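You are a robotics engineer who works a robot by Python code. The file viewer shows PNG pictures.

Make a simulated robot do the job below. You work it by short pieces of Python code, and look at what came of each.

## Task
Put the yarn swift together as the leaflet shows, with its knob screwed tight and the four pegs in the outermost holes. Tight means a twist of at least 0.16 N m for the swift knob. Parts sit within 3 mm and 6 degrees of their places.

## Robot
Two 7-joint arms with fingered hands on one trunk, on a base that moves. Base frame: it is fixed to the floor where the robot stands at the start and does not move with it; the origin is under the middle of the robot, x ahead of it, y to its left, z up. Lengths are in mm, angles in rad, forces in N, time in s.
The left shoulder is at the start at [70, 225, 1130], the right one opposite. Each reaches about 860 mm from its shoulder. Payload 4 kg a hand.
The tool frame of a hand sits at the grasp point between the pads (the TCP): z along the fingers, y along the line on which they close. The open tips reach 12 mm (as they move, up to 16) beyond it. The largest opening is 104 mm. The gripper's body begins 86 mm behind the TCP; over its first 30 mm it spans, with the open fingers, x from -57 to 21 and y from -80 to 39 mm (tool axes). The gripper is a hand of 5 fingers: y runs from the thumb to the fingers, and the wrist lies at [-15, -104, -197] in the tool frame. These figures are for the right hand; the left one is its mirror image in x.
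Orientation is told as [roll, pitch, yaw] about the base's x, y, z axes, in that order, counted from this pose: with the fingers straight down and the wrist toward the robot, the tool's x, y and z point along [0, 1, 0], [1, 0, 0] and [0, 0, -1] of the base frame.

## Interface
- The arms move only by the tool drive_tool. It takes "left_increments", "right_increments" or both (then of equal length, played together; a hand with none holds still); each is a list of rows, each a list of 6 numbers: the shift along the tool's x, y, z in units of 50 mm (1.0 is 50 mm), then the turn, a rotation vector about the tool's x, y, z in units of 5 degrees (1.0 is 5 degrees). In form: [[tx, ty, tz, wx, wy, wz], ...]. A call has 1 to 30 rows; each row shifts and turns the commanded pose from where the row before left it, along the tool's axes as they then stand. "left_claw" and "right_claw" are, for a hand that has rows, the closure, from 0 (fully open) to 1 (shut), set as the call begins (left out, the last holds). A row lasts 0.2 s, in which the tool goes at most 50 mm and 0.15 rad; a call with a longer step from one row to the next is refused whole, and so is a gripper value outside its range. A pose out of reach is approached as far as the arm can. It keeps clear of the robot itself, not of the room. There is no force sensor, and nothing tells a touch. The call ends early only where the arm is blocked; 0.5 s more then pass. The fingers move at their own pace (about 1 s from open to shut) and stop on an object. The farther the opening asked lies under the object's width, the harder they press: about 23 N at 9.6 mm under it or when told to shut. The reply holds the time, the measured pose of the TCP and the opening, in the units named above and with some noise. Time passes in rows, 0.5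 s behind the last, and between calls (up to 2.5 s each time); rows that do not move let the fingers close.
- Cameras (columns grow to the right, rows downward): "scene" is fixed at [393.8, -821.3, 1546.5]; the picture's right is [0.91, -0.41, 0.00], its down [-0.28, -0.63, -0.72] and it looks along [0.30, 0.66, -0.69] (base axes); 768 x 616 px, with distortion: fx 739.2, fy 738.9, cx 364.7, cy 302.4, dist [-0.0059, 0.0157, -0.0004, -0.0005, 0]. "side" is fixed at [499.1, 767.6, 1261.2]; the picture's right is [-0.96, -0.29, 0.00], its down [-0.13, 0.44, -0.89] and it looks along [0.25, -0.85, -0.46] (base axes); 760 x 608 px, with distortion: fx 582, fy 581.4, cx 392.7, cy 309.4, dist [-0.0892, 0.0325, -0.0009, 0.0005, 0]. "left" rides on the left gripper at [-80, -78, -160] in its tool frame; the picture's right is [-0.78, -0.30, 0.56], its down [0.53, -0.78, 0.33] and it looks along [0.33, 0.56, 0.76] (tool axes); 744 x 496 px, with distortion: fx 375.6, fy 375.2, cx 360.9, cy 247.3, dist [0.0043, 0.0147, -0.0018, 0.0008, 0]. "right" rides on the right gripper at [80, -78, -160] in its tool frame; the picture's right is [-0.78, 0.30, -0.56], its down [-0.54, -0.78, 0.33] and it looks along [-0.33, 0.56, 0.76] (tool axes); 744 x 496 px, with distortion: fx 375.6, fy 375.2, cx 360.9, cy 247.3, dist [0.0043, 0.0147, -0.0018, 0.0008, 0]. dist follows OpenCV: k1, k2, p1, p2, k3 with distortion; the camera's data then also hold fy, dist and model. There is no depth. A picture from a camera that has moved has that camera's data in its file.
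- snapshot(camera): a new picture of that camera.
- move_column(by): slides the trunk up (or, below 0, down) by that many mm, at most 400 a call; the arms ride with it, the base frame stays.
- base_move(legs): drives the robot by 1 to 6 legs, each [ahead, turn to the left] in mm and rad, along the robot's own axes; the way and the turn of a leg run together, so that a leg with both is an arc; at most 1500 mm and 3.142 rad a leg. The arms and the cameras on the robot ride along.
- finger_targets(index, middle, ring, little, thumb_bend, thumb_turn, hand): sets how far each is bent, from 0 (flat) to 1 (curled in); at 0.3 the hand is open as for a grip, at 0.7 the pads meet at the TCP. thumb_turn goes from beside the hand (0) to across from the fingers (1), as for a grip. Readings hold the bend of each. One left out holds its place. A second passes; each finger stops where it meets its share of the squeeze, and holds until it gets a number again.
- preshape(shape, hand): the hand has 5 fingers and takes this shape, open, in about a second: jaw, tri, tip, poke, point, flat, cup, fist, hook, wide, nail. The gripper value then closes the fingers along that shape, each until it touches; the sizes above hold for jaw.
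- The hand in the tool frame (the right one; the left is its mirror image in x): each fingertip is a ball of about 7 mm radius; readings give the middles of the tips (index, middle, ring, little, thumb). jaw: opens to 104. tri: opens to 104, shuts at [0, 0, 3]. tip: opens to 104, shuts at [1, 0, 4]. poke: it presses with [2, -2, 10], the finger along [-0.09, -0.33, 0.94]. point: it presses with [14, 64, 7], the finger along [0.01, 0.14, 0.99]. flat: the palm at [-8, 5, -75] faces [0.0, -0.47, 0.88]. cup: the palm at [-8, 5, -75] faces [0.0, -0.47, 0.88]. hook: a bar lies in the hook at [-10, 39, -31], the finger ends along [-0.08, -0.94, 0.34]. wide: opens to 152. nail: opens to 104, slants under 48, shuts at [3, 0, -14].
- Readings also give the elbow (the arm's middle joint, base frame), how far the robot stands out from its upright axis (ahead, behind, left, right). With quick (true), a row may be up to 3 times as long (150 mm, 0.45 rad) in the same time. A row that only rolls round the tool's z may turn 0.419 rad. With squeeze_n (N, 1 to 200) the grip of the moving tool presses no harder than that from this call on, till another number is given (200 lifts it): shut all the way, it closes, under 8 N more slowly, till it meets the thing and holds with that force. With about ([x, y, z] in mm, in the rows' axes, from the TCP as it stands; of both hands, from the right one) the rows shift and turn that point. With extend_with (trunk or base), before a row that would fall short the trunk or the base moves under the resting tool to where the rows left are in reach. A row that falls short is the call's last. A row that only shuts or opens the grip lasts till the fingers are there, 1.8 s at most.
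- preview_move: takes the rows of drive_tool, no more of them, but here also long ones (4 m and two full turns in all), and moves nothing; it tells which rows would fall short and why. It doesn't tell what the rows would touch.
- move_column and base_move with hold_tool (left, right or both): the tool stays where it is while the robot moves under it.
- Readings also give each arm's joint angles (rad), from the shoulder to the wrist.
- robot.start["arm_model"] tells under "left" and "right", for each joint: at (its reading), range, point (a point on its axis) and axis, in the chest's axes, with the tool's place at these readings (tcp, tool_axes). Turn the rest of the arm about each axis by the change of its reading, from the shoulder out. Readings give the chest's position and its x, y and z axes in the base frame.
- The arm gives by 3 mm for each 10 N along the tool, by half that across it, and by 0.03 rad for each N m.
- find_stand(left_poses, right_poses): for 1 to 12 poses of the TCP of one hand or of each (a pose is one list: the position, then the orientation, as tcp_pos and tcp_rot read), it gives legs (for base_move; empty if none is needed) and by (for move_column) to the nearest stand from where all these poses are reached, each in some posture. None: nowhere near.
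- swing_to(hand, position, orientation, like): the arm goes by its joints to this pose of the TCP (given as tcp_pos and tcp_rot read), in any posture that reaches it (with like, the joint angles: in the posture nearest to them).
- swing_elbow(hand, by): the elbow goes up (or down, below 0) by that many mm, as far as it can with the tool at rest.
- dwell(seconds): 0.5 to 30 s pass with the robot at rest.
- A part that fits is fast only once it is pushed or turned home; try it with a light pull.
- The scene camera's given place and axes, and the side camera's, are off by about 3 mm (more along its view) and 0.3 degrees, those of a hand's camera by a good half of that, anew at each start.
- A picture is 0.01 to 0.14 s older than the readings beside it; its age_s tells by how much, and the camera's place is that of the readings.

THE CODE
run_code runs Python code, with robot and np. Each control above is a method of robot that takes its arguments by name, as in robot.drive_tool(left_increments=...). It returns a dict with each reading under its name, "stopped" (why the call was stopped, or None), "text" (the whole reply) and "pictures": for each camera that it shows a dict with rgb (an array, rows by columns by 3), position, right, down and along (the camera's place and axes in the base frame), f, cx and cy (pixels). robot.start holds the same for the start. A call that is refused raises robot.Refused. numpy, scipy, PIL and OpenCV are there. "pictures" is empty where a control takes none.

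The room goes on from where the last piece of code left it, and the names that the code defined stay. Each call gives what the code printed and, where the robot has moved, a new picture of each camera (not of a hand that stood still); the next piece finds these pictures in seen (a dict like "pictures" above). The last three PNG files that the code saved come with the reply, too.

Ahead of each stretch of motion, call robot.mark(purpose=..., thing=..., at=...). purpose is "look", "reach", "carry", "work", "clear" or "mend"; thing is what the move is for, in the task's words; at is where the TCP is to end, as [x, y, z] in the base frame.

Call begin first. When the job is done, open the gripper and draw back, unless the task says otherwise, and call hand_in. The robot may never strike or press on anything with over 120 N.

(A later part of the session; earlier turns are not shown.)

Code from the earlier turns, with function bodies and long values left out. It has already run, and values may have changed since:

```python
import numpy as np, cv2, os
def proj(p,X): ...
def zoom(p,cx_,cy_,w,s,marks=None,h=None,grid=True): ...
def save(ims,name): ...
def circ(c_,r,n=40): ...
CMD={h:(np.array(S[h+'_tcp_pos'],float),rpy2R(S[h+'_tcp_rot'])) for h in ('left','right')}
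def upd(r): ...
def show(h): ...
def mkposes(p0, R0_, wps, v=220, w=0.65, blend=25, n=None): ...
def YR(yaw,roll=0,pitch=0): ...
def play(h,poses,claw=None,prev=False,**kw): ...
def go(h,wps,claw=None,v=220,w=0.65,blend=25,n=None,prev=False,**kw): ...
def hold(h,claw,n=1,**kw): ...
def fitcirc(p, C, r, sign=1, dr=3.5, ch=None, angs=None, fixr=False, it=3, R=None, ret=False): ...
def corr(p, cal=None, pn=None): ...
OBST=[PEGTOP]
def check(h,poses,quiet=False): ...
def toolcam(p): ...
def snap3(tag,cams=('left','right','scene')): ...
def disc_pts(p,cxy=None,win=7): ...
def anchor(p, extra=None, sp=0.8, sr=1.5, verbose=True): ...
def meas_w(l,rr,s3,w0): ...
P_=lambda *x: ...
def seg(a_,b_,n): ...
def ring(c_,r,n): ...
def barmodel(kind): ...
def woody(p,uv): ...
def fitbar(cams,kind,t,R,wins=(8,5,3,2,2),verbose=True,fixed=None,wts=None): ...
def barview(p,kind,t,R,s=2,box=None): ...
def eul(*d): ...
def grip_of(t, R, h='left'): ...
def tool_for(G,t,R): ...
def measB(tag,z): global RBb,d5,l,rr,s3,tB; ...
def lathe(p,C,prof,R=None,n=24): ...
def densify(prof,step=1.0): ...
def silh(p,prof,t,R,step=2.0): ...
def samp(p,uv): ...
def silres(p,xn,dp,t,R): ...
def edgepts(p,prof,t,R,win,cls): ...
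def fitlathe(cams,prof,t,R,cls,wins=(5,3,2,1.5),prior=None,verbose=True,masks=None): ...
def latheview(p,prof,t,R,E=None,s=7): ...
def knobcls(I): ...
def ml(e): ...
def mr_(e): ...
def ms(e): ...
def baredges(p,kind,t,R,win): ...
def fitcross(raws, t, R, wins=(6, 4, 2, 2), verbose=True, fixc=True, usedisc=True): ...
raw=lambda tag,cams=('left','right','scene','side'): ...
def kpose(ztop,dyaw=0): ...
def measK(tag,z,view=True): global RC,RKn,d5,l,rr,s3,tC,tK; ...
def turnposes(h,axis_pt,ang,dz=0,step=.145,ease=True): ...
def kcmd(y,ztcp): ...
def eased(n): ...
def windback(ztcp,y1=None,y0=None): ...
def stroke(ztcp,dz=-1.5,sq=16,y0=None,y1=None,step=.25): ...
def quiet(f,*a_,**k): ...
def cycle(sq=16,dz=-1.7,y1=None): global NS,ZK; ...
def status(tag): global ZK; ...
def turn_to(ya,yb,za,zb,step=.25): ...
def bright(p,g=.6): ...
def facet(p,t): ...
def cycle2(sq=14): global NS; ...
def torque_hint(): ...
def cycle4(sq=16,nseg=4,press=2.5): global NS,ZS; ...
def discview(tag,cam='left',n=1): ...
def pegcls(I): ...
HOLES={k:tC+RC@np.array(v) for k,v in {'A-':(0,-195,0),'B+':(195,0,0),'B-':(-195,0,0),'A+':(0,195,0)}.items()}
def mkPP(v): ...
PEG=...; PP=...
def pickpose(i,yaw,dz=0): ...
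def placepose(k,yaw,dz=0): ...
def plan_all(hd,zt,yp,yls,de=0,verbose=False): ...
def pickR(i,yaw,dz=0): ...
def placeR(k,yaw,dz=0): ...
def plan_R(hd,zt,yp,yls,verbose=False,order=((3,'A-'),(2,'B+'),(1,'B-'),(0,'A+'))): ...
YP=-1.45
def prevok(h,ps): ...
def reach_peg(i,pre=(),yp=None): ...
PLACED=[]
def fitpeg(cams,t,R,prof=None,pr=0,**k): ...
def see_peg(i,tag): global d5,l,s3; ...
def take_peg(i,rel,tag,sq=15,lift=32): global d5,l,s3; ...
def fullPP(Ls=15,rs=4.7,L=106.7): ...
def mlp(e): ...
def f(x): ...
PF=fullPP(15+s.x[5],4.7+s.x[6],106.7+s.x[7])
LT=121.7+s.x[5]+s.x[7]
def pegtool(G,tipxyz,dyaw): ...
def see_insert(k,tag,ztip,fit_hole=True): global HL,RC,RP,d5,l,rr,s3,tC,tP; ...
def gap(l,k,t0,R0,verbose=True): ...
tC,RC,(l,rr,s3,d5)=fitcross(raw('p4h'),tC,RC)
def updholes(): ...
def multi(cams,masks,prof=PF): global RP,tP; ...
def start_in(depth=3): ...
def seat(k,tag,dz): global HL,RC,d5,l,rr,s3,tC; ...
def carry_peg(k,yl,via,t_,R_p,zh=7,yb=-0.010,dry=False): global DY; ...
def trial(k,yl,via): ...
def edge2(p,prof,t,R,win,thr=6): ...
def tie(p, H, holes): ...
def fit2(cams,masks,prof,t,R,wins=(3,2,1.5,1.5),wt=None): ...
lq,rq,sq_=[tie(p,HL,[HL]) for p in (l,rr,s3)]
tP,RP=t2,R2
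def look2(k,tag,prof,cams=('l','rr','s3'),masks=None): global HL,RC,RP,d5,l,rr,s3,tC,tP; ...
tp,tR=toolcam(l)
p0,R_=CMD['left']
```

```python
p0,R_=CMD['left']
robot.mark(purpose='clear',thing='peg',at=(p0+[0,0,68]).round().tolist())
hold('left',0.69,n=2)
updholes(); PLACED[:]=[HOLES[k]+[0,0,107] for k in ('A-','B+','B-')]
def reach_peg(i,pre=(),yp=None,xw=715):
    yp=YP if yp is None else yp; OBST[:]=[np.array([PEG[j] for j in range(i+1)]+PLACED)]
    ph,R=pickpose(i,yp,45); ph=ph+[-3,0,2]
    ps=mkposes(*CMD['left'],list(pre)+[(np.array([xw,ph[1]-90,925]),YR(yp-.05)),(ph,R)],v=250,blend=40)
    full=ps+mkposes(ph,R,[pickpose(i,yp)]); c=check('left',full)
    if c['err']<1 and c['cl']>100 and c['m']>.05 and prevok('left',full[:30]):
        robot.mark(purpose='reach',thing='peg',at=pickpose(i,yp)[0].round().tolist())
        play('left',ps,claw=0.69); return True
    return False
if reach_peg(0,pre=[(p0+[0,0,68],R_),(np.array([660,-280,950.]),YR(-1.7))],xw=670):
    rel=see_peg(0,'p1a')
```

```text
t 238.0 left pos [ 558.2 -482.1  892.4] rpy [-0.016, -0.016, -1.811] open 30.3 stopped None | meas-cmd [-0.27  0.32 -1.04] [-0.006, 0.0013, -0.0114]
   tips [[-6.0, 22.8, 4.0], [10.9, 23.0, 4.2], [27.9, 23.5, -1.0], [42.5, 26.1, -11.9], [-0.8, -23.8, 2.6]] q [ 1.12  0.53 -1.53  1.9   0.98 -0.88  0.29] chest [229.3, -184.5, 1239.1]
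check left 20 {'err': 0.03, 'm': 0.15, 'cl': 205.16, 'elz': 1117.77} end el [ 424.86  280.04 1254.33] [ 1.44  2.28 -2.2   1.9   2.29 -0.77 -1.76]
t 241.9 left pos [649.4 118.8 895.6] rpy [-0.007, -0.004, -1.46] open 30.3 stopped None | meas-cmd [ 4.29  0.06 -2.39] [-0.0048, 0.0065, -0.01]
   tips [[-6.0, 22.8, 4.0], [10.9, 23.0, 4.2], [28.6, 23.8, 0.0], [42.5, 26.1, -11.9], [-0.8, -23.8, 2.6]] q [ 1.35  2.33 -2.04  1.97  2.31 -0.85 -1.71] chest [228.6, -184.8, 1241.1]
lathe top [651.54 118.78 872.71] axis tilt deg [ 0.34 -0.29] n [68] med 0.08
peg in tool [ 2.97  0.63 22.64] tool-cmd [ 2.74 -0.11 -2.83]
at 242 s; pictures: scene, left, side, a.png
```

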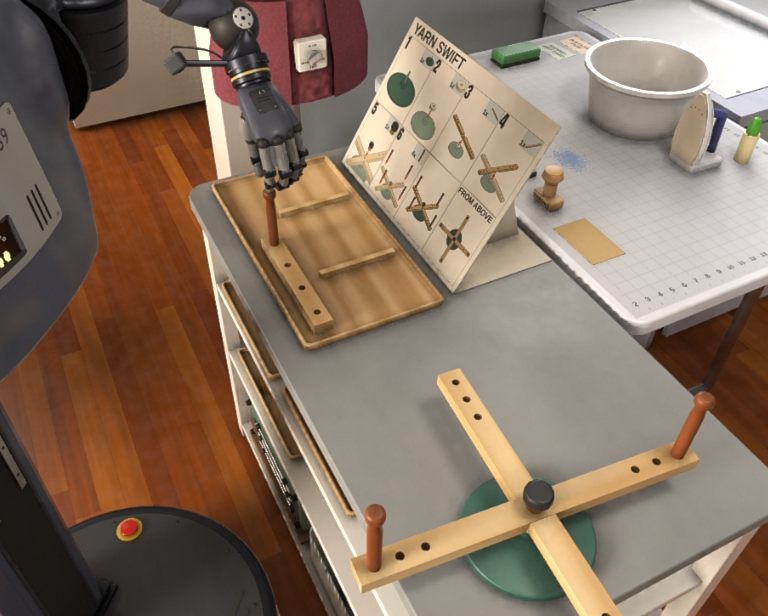

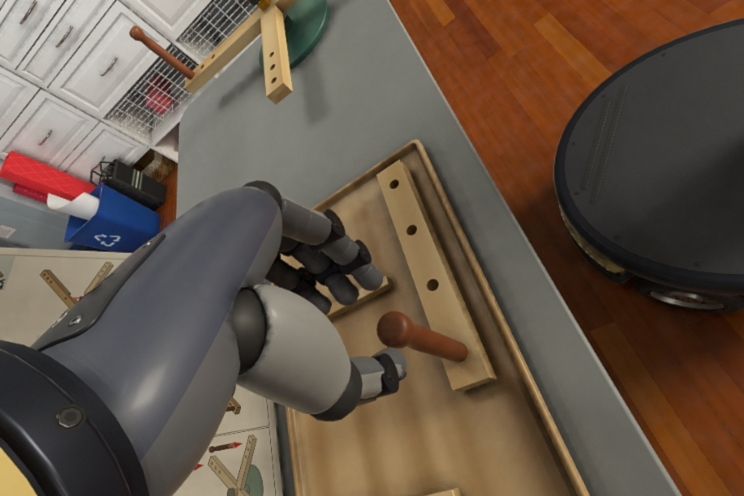

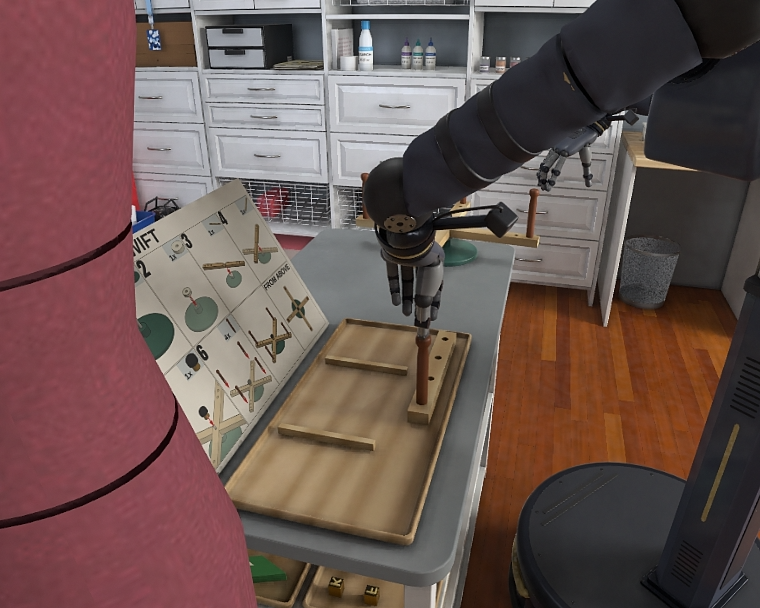

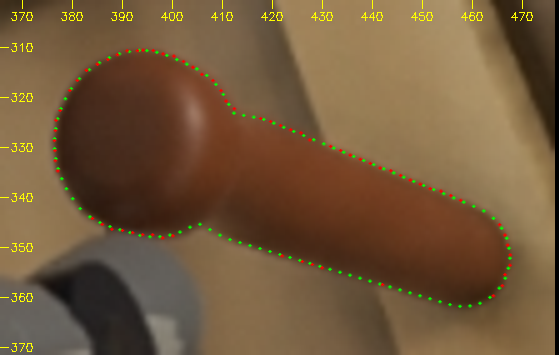

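```python
l0=take_peg(0,rel+[-0.8,0,0],'p1b')
t_,R_p,E=fitlathe([l,s3,d5],PF,PEG[0]+[0,0,32],np.eye(3),pegcls,wins=(7,5,3,2),masks=[mlp,None,None])
tp,tR=toolcam(l); GT=(tR.T@(t_-tp),tR.T@R_p); print(GT)
save([latheview(l,PF,t_,R_p,E[0],s=6),latheview(s3,PF,t_,R_p,E[1],s=6),latheview(d5,PF,t_,R_p,E[2],s=6)],'a.png')
OBST[:]=[np.array(PLACED+[[878,-88,744],[954,-88,874],[1030,-88,1004]])]
via=[(675,20,820,.3),(740,-215,845,.85)]
for y in (-1.45,-1.3): carry_peg('A+',y,via,t_,R_p,dry=True)
```

```text
t 243.1 left pos [649.8 118.  852.3] rpy [-0.007, -0.003, -1.46] open 30.3 stopped None | meas-cmd [ 5.04 -0.87 -1.54] [-0.0038, 0.0066, -0.01]
   tips [[-6.0, 22.8, 4.0], [10.9, 23.0, 4.2], [28.6, 23.8, 0.0], [42.5, 26.1, -11.9], [-0.8, -23.8, 2.6]] q [ 1.44  2.27 -2.2   1.89  2.3  -0.78 -1.77] chest [228.3, -184.8, 1241.1]
t 244.4 left pos [649.4 118.  852.5] rpy [-0.007, -0.003, -1.46] open 8.9 stopped None | meas-cmd [ 4.64 -0.87 -1.34] [-0.0038, 0.0066, -0.01]
   tips [[-6.2, 9.4, 3.8], [10.9, 13.6, 4.0], [28.0, 6.5, 0.0], [42.8, 8.9, -12.0], [0.4, -11.1, 3.6]] q [ 1.44  2.27 -2.2   1.89  2.3  -0.78 -1.77] chest [228.4, -184.8, 1241.1]
t 245.8 left pos [648.7 118.9 882.6] rpy [-0.007, -0.003, -1.46] open 4.6 stopped None | meas-cmd [ 3.94  0.03 -3.24] [-0.0038, 0.0066, -0.01]
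   tips [[-5.3, 7.2, 3.8], [10.9, 13.6, 4.0], [28.8, 4.1, 0.8], [42.7, 6.6, -12.6], [0.7, -9.4, 3.5]] q [ 1.38  2.32 -2.08  1.95  2.29 -0.83 -1.72] chest [228.4, -184.7, 1241.1]
lathe top [655.85 117.82 903.74] axis tilt deg [ 2.94 -0.94] n [65, 46, 60] med 0.15
(array([  7.05,   1.99, -18.56]), array([[ 0.99,  0.11,  0.04],
       [ 0.11, -0.99,  0.02],
       [ 0.04, -0.02, -1.  ]]))
check left 15 {'err': 0.03, 'm': 0.21, 'cl': 309.91, 'elz': 1168.0} end el [ 701.73  110.15 1168.  ] [ 1.    1.19 -1.39  1.98  1.14 -0.67  0.07]
check left 15 {'err': 0.03, 'm': 0.17, 'cl': 323.62, 'elz': 1159.98} end el [ 699.56  110.05 1159.98] [ 0.94  1.18 -1.34  2.03  0.93 -0.73  0.35]
at 246 s; pictures: scene, left, side, a.png
```

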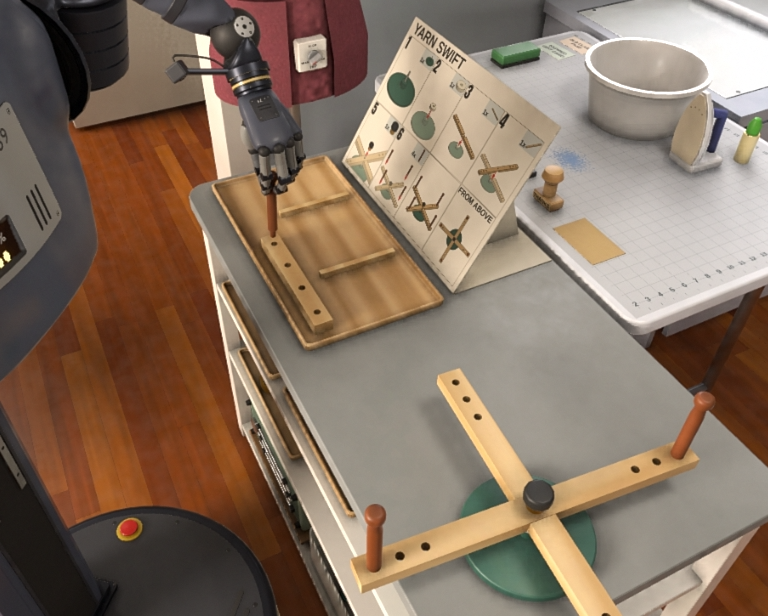

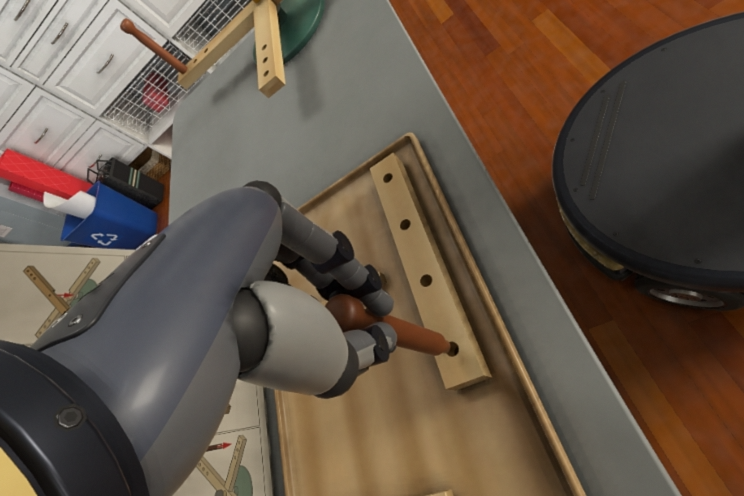

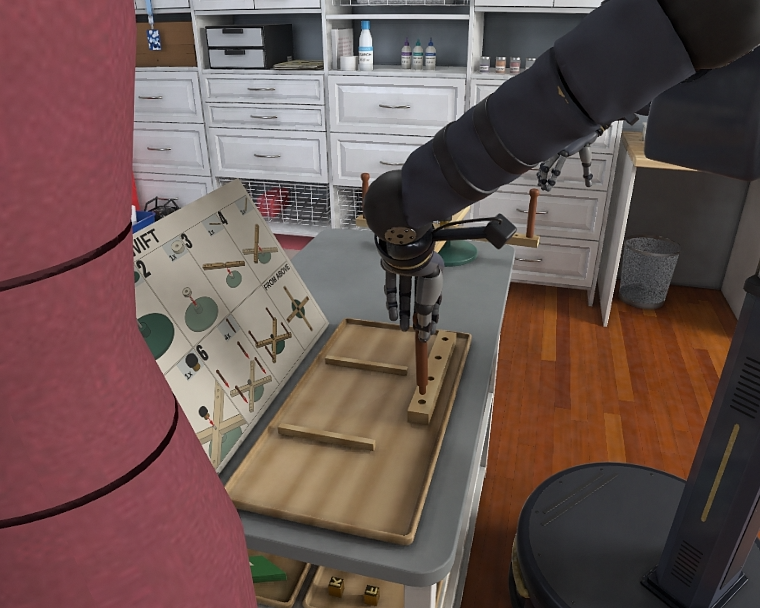

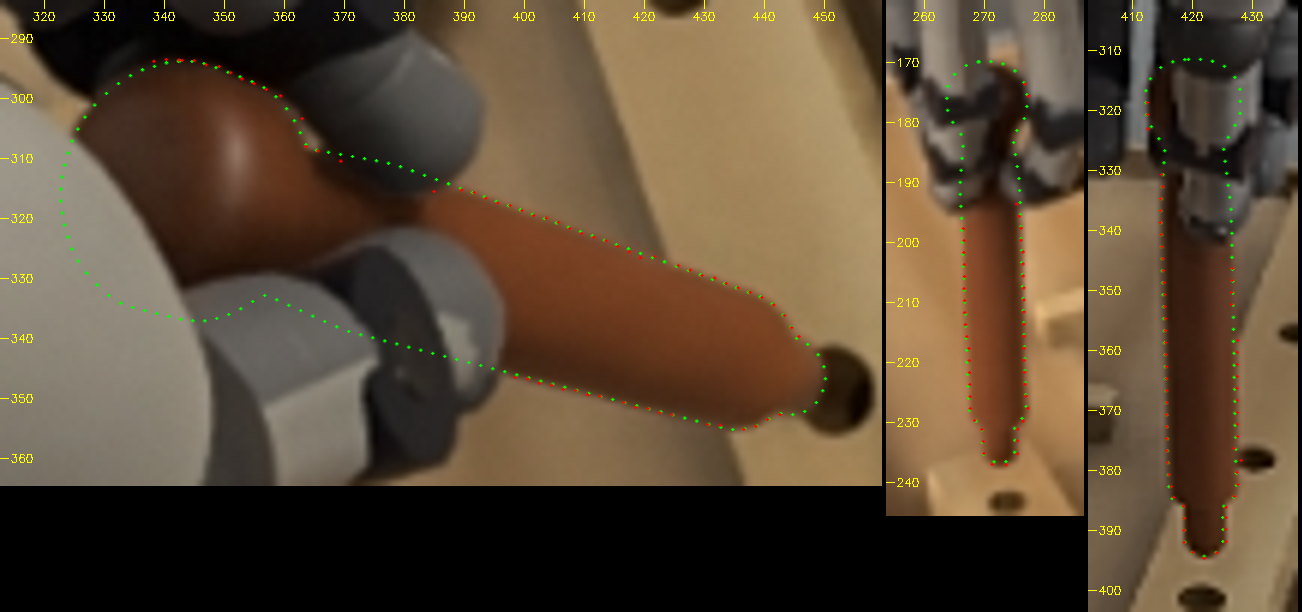

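```python
r=upd(robot.dwell(seconds=1.0)); show('left')
l,s3,d5=snap3('p1b2',('left','scene','side'))
t_,R_p,E=fitlathe([l,s3,d5],PF,t_,R_p,pegcls,wins=(5,3,2),masks=[mlp,None,None])
tp,tR=toolcam(l); GT=(tR.T@(t_-tp),tR.T@R_p); print(GT)
save([latheview(l,PF,t_,R_p,E[0],s=6),latheview(s3,PF,t_,R_p,E[1],s=6),latheview(d5,PF,t_,R_p,E[2],s=6)],'a.png')
```

```text
t 246.8 left pos [648.6 118.9 882.6] rpy [-0.007, -0.003, -1.46] open 5.7 stopped None | meas-cmd [ 3.84  0.03 -3.24] [-0.0038, 0.0066, -0.01]
   tips [[-5.3, 7.2, 3.8], [10.9, 13.6, 4.0], [28.8, 4.1, 0.8], [42.7, 6.6, -12.6], [-1.6, -9.7, 3.4]] q [ 1.38  2.32 -2.08  1.95  2.29 -0.83 -1.72] chest [228.4, -184.8, 1241.1]
lathe top [655.93 118.91 903.9 ] axis tilt deg [3.17 0.35] n [59, 45, 59] med 0.15
(array([  7.34,   0.99, -18.8 ]), array([[ 0.99,  0.11,  0.05],
       [ 0.11, -0.99,  0.  ],
       [ 0.05,  0.  , -1.  ]]))
at 247 s; pictures: scene, side, a.png
```

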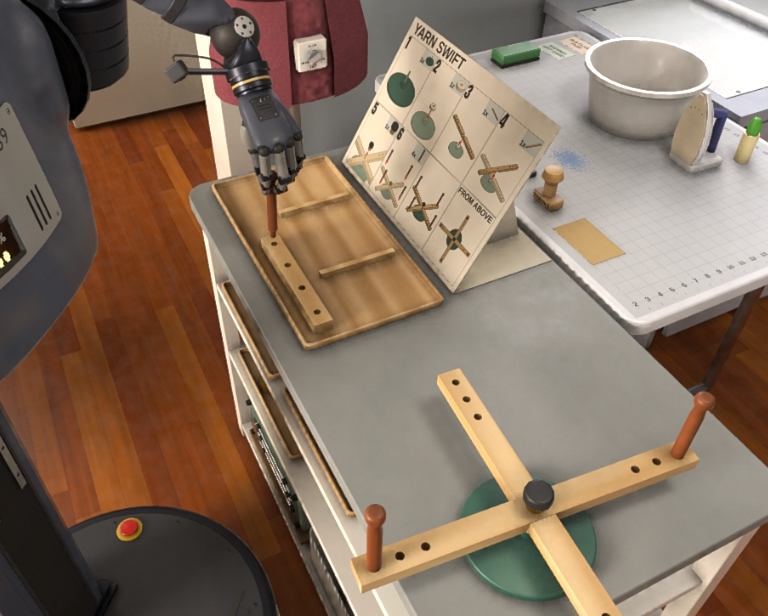

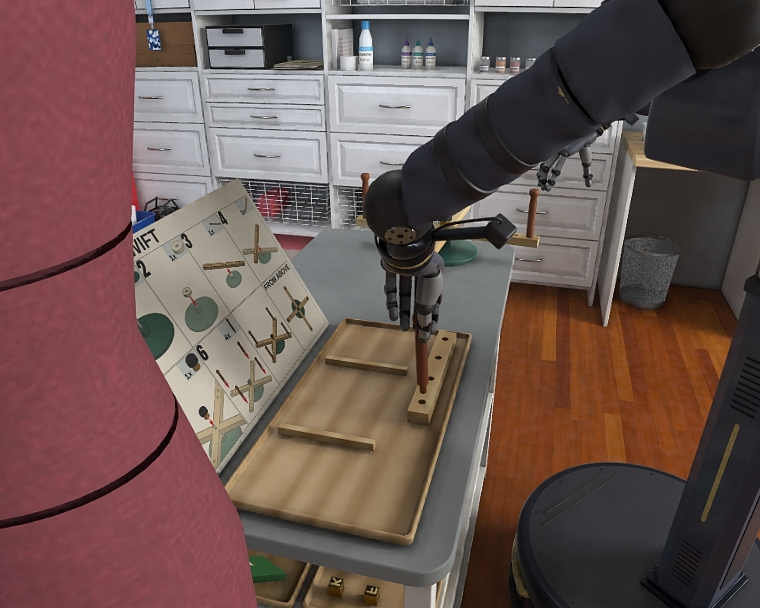

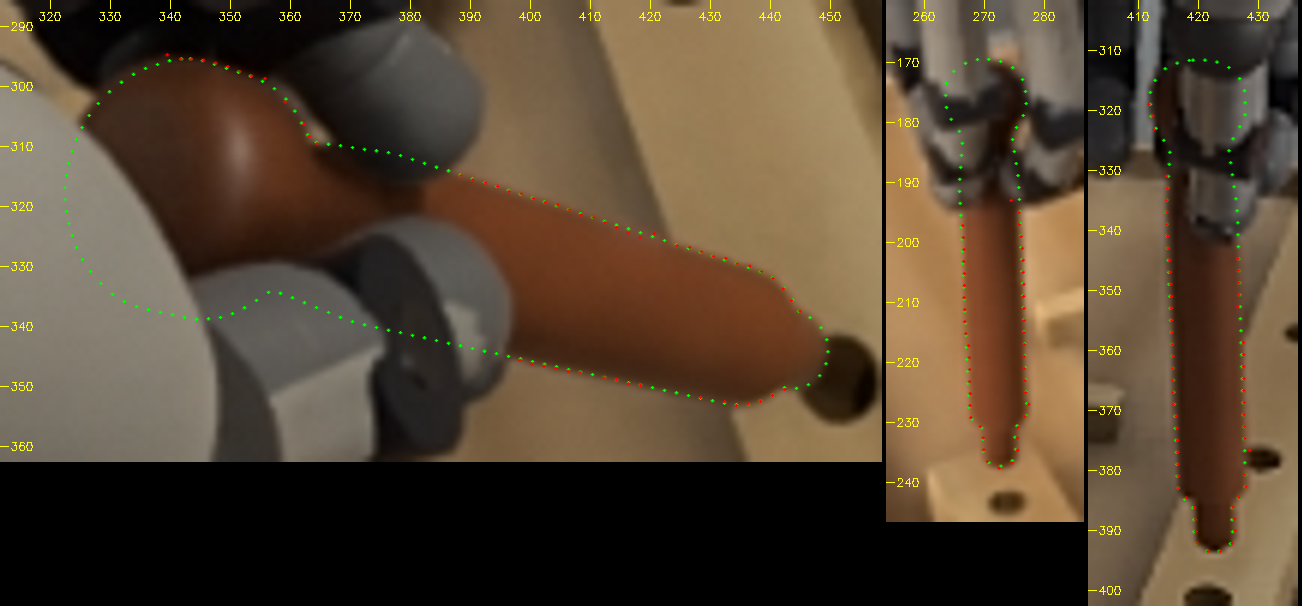

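```python
if carry_peg('A+',-1.45,via,t_,R_p,zh=7):
    d=look2('A+','p1c',PF,cams=('l','s3','d5'))
    tp,tR=toolcam(l); print(tR.T@(tP-tp),tR.T@RP[:,2])
```

```text
check left 15 {'err': 0.03, 'm': 0.2, 'cl': 312.08, 'elz': 1165.41} end el [ 702.99  106.6  1165.41] [ 1.    1.17 -1.38  1.98  1.13 -0.71  0.08]
t 249.8 left pos [ 756.9 -298.6  917.4] rpy [0.053, 0.0, -1.461] open 5.2 stopped None | meas-cmd [ 1.92 -2.38 -0.53] [0.0003, 0.0028, -0.0115]
   tips [[-6.8, 5.8, 4.4], [10.9, 13.6, 4.0], [28.8, 4.1, 0.8], [42.7, 6.6, -12.6], [0.1, -10.1, 3.5]] q [ 1.    1.19 -1.31  2.01  1.19 -0.77  0.04] chest [228.4, -184.9, 1241.1]
cross [ 751.75 -492.11  807.22] rpy deg [-0.41 -0.   -2.73] n [364, 286, 367, 392] {'left': array([ 0.89,  0.25,  1.15,  0.97,  4.38, -5.3 ]), 'right': array([ 0.55, -1.31,  0.44, -2.55,  0.58,  0.09])}
top [ 761.92 -296.71  939.48] tilt [-1.7  -0.72] tip-hole [ 4.51  2.16 11.45] [78, 58, 50] 0.11
[  6.49   0.4  -19.12] [ 0.02  0.01 -1.  ]
at 250 s; pictures: scene, left, side, a.png
```

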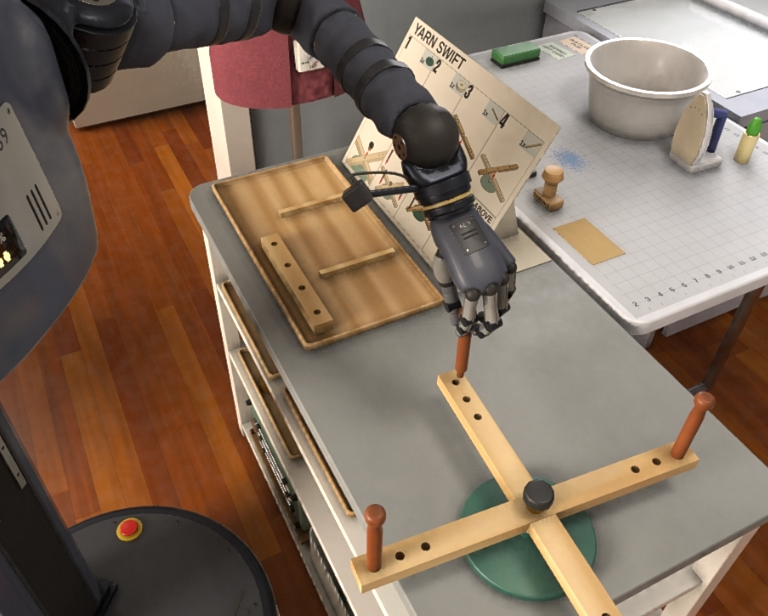

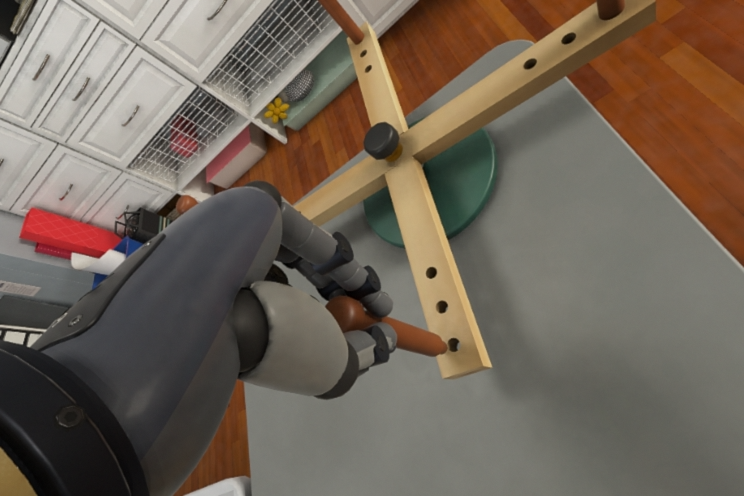

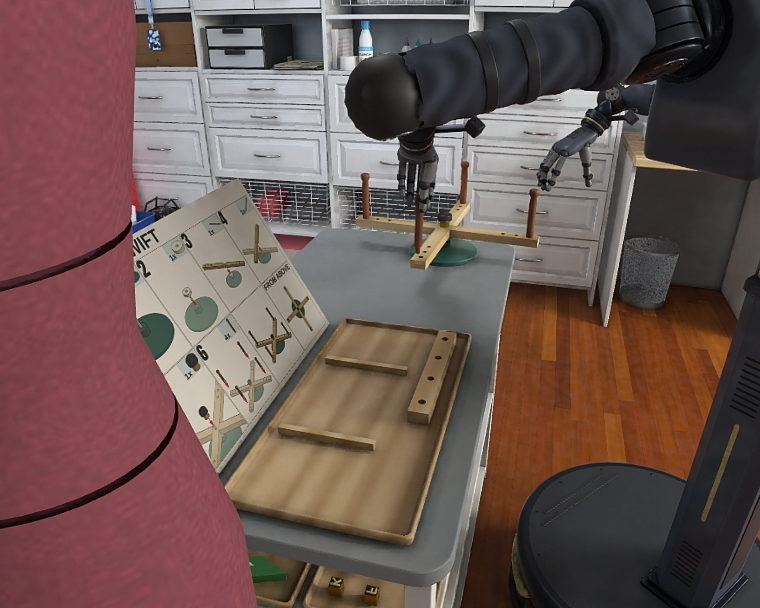

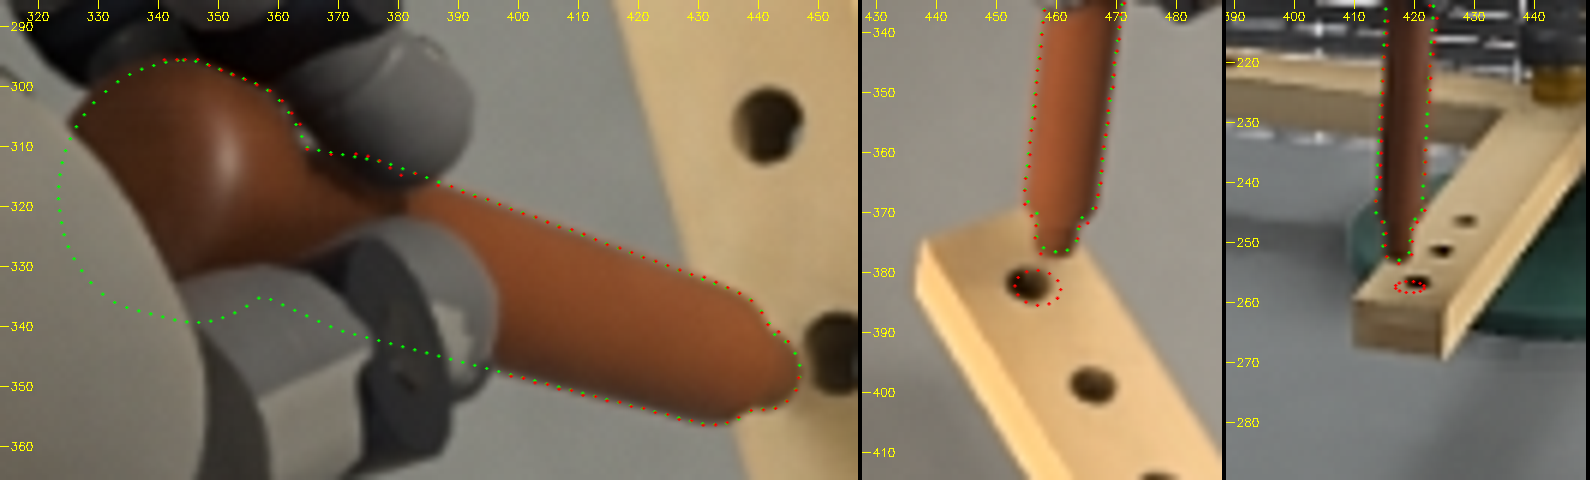

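```python
def look3(k,tag,prof,snap=True,Hfix=None):
    global tC,RC,l,rr,s3,d5,HL,tP,RP,lq
    if snap: snap3(tag,('left','right','scene','side'))
    rw=raw(tag); l,rr,s3,d5=[corr(p) for p in rw]
    # bar A alone: its three holes in the left and scene views
    us=np.array([195,165,135.]); 
    if Hfix is None:
        H=HL.copy(); u=(H-tC); u/=np.linalg.norm(u)
        for p in (l,s3): print(p['cam'],[ (lambda o:None if o is None else (o[0]-(tC+u*x))[:2].round(2).tolist())(fitcirc(p,tC+u*x,4.95,dr=3,fixr=True)) for x in us])
    return l,rr,s3,d5
l,rr,s3,d5=look3('A+','p1c',PF,snap=False)
print(HL,tC)
lq,sq_,dq=[tie(p,HL,[HL]) for p in (l,s3,d5)]
t2,R2,E=fit2([lq,sq_,dq],[mlp,None,None],PF,tP,RP,wins=(4,3,2,1.5),wt=[1,.6,.3])
t3,R3,E3=fit2([lq,sq_],[mlp,None],PF,t2,R2,wt=[1,.6])
ims=[zoom(lq,430,335,80,8,[(silh(lq,PF,t2,R2)[0],(0,255,0)),proj(lq,circ(HL,4.95,12))],h=60)]
for p,e in list(zip([lq,sq_,dq],E))[1:]:
    uv=proj(p,HL+[0,0,15]); ims.append(zoom(p,*uv,60,6,[(silh(p,PF,t2,R2)[0],(0,255,0)),proj(p,circ(HL,4.95,12))],h=80))
save(ims,'a.png')
```

```text
left [[-1.24, 0.13], [-0.85, -0.15], [-0.67, -0.19]]
scene [[-1.39, 1.68], [-1.13, 1.38], [-0.83, 0.91]]
[ 761.03 -297.34  805.82] [ 751.75 -492.11  807.22]
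left [[-1.24, 0.13]]
scene [[-1.4, 1.7]]
side [[-1.08, -4.98]]
top [ 763.7  -298.26  936.06] tilt [-1.7 -1. ] tip-hole [6.3  1.22 8.05] [80, 62, 48] 0.1
top [ 763.68 -298.25  936.11] tilt [-1.7 -1. ] tip-hole [6.27 1.23 8.09] [80, 63] 0.12
at 250 s; pictures: a.png
```

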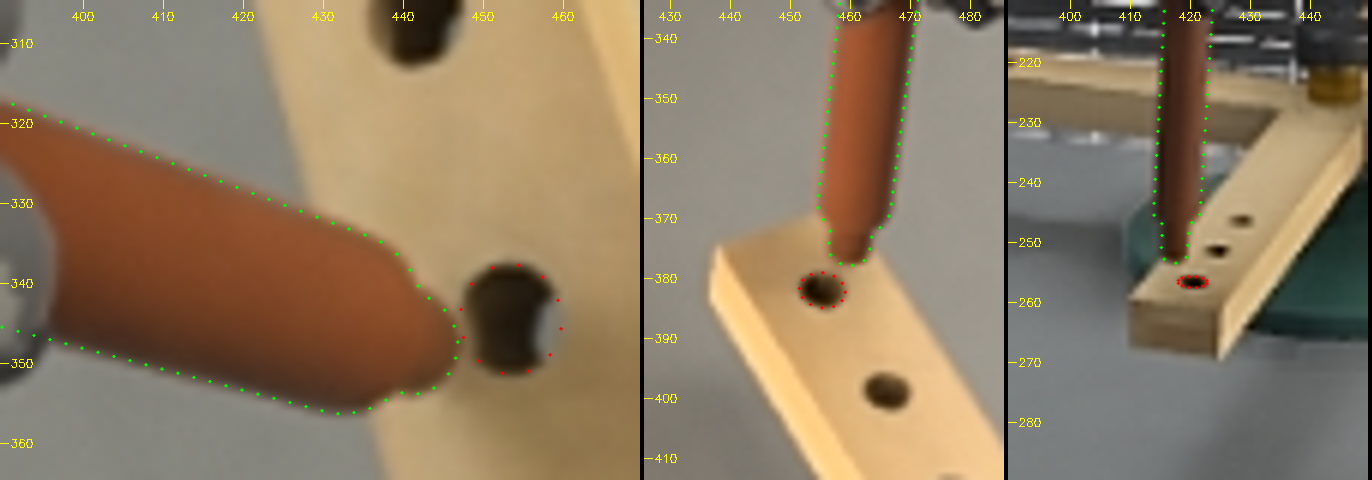

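```python
tP,RP=t2,R2
G=grip_of(tP,RP); dy=np.arctan2(RP[1,0],RP[0,0])
go('left',[pegtool(G,HL+[0.3,0,2.8],dy)],v=40)
tp,tR=toolcam(l); GT=(tR.T@(tP+(np.array(l['position'])-lq['position'])-tp),tR.T@RP)
HA=np.array([759.3,-296.7,807.8])
SH={}
def look4(tag,prof,angs=None,keep=False):
    global l,rr,s3,d5,HL,tP,RP
    snap3(tag,('left','right','scene','side')); l,rr,s3,d5=[corr(p) for p in raw(tag)]
    HL=HA.copy(); u=(HA-np.r_[tC[:2],807.4]); u/=np.linalg.norm(u)
    hs=[HA-u*30,HA-u*60]; cs=[]
    for p in (l,s3):
        o=[fitcirc(p,h,4.95,dr=3,fixr=True)[0]-h for h in hs]; off=o[0]+(o[0]-o[1])*.2; print(p['cam'],np.round(o,2).tolist())
        q=dict(p); q['position']=np.array(p['position'])-off; cs.append(q)
    tp,tR=toolcam(cs[0])
    tP,RP,E=fit2(cs,[mlp,None],prof,tp+tR@GT[0],tR@GT[1],wins=(5,4,3,2,1.5),wt=[1,.6])
    print('in tool',tR.T@(tP-tp),tR.T@RP[:,2])
    ims=[latheview(cs[0],PF,tP,RP,E[0],s=6),zoom(cs[0],*proj(cs[0],HL),40,9,[proj(cs[0],circ(HL,4.95,12))])]
    uv=proj(cs[1],HL+[0,0,15]); ims.append(zoom(cs[1],*uv,50,7,[(silh(cs[1],PF,tP,RP)[0],(0,255,0)),proj(cs[1],circ(HL,4.95,12))],h=60))
    save(ims,'a.png'); return tP+RP@[0,0,-LT]-HL
d=look4('p1d',PF)
```

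```text
t 250.7 left pos [ 754.6 -296.8  911.7] rpy [0.026, -0.013, -1.461] open 6.9 stopped None | meas-cmd [ 2.52 -1.18 -1.29] [0.0016, -0.0017, -0.0115]
   tips [[-6.4, 6.7, 3.5], [10.9, 13.6, 4.0], [28.8, 4.1, 0.8], [42.7, 6.6, -12.6], [0.1, -10.1, 3.5]] q [ 0.99  1.19 -1.32  2.    1.22 -0.74  0.02] chest [228.4, -184.9, 1241.1]
left [[-0.09, -0.15, 0.0], [0.01, -0.18, 0.0]]
scene [[-0.52, -0.36, 0.0], [-0.34, -0.61, 0.0]]
top [ 761.73 -297.07  932.26] tilt [ 1.56 -0.84] tip-hole [-0.9   1.43  2.25] [79, 65] 0.12
in tool [  8.68   2.25 -17.55] [ 0.05  0.03 -1.  ]
at 251 s; pictures: scene, left, side, a.png
```

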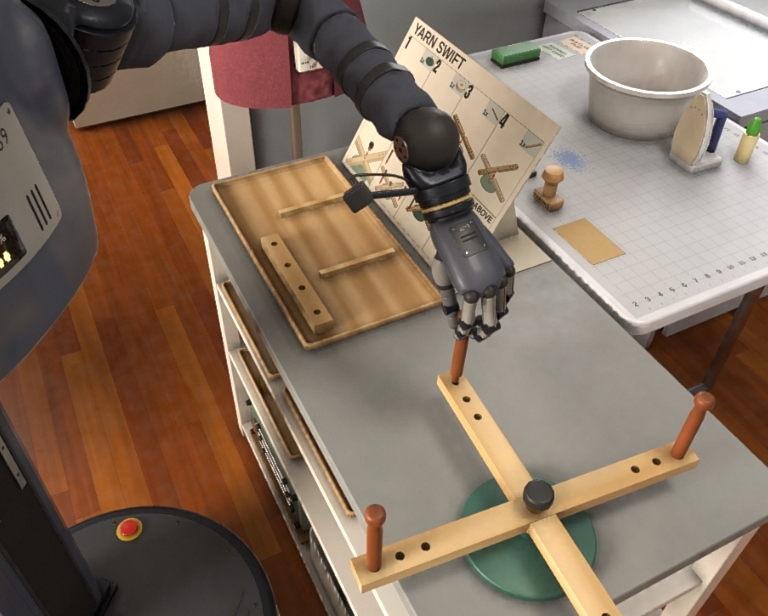

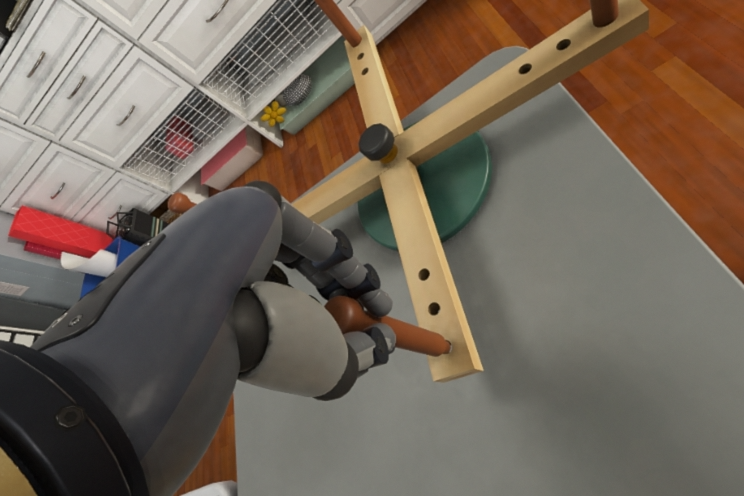

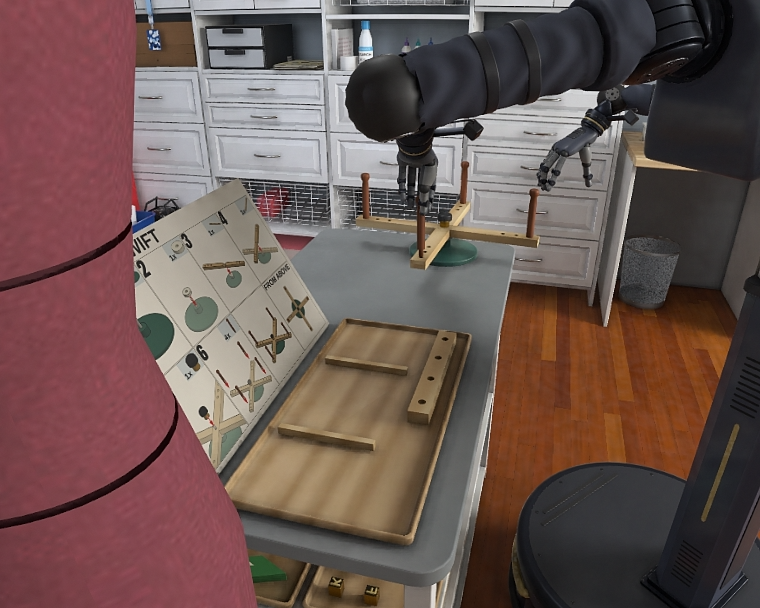

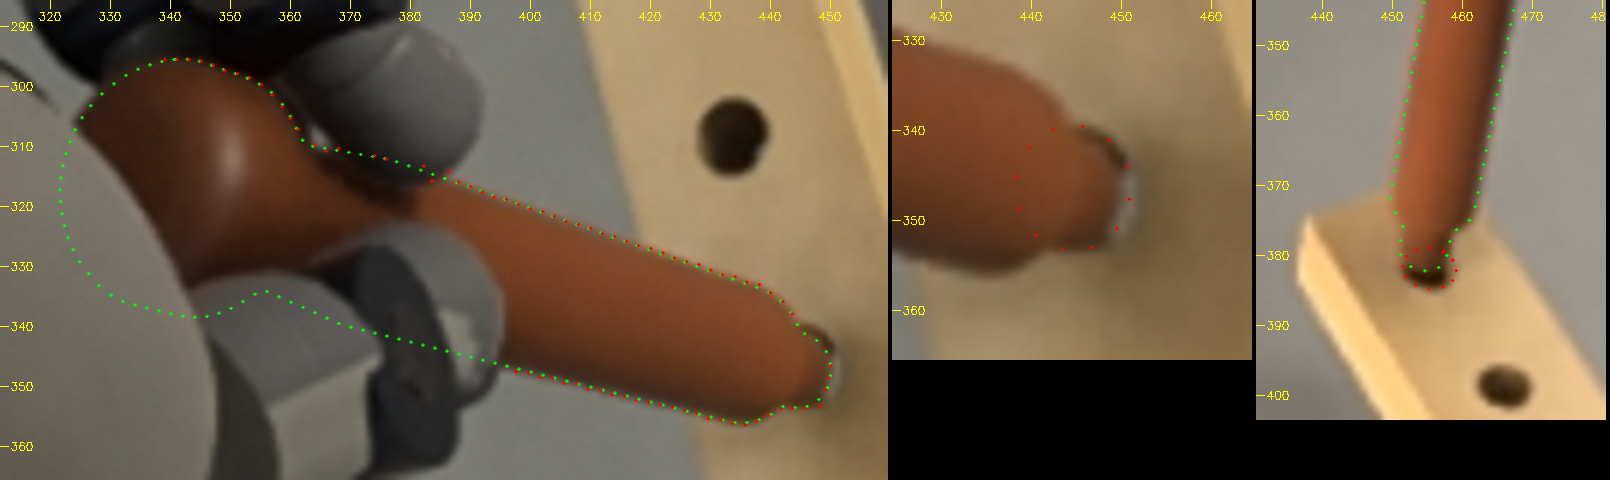

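```python
p0,R_=CMD['left']; tp,tR=toolcam(l); GT=(tR.T@(tP-tp),tR.T@RP)
dl=np.array([0.8,-1.3,0])
play('left',[(p0+dl+[0,0,-.5],R_),(p0+dl+[0,0,-3],R_),(p0+dl+[0,0,-6],R_)])
d=look4('p1e',PP)
```

```text
t 251.8 left pos [ 754.4 -299.7  906.2] rpy [0.026, -0.013, -1.461] open 4.9 stopped None | meas-cmd [ 1.52 -2.78 -0.79] [0.0016, -0.0017, -0.0115]
   tips [[-5.4, 6.1, 3.9], [10.9, 13.6, 4.0], [28.8, 4.1, 0.8], [42.7, 6.6, -12.6], [0.1, -10.1, 3.5]] q [ 0.98  1.18 -1.32  1.98  1.21 -0.73  0.02] chest [228.4, -184.9, 1241.1]
left [[1.31, -0.39, 0.0], [1.31, -0.41, 0.0]]
scene [[-0.07, -0.74, 0.0], [-0.08, -0.81, 0.0]]
top [ 760.98 -299.78  925.83] tilt [ 0.77 -1.42] tip-hole [ 0.03 -0.05 -4.2 ] [76, 64] 0.15
in tool [  8.03   2.09 -18.12] [ 0.04  0.04 -1.  ]
at 252 s; pictures: scene, left, side, a.png
```

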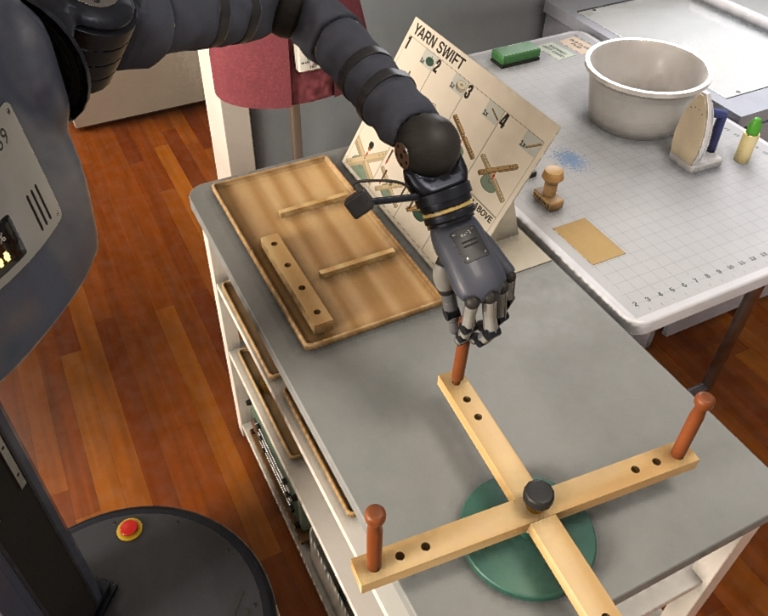

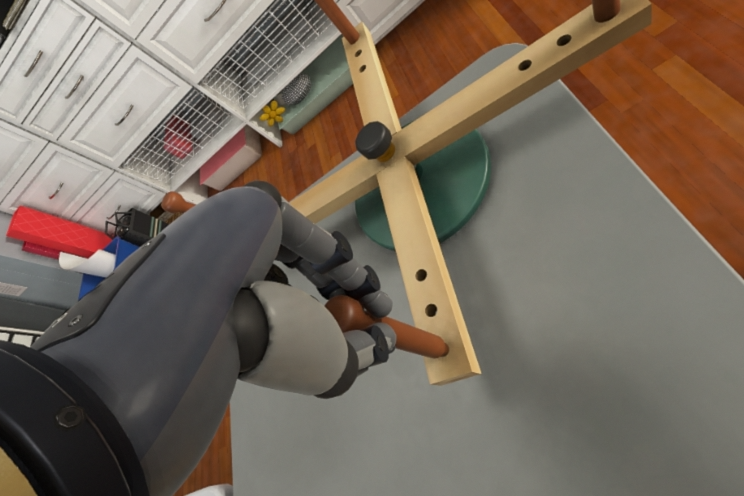

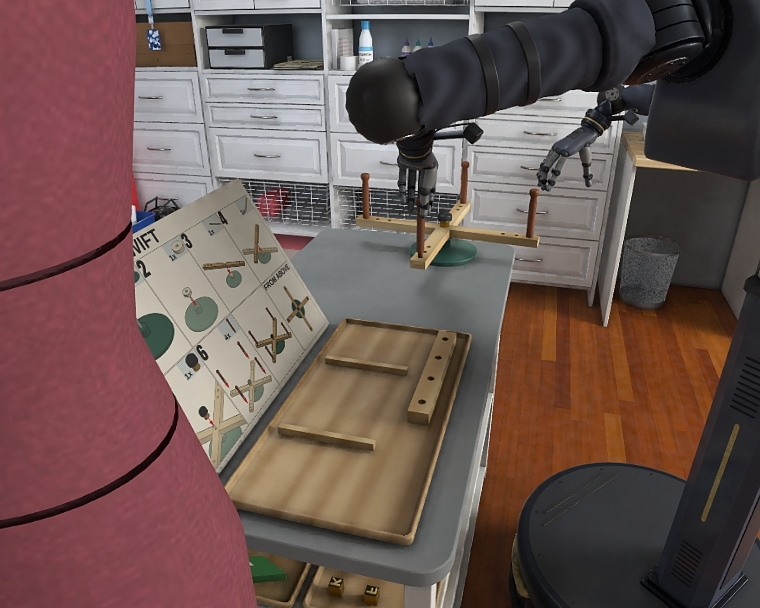

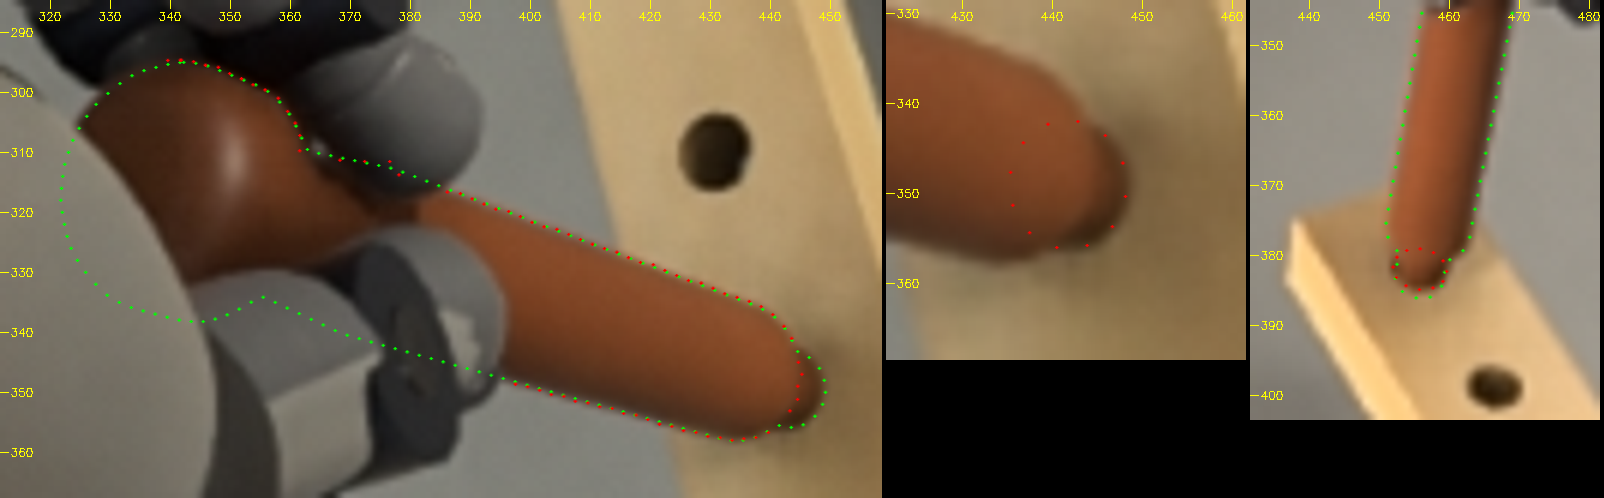

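```python
p0,R_=CMD['left']
robot.mark(purpose='work',thing='peg',at=(p0+[-1,2,-13.3]).round().tolist())
go('left',[(p0+[-1,2,-13.3],R_)],v=25)
d=look4('p1f',PP)
```

```text
t 253.3 left pos [ 753.5 -297.2  891.7] rpy [0.026, -0.013, -1.461] open 4.6 stopped None | meas-cmd [ 1.62 -2.28 -1.99] [0.0016, -0.0017, -0.0115]
   tips [[-6.0, 7.3, 4.0], [10.9, 13.6, 4.0], [28.8, 4.1, 0.8], [42.7, 6.6, -12.6], [0.1, -11.0, 2.6]] q [ 0.95  1.17 -1.33  1.97  1.19 -0.7   0.02] chest [228.4, -184.9, 1241.1]
left [[-0.59, 0.75, 0.0], [-0.44, 0.73, 0.0]]
scene [[-0.75, -1.71, 0.0], [-0.7, -1.5, 0.0]]
top [ 759.56 -296.43  914.22] tilt [0.   0.07] tip-hole [  0.25   0.14 -15.85] [79, 57] 0.1
in tool [  7.01   0.21 -19.6 ] [ 0.03  0.01 -1.  ]
at 253 s; pictures: scene, left, side, a.png
```

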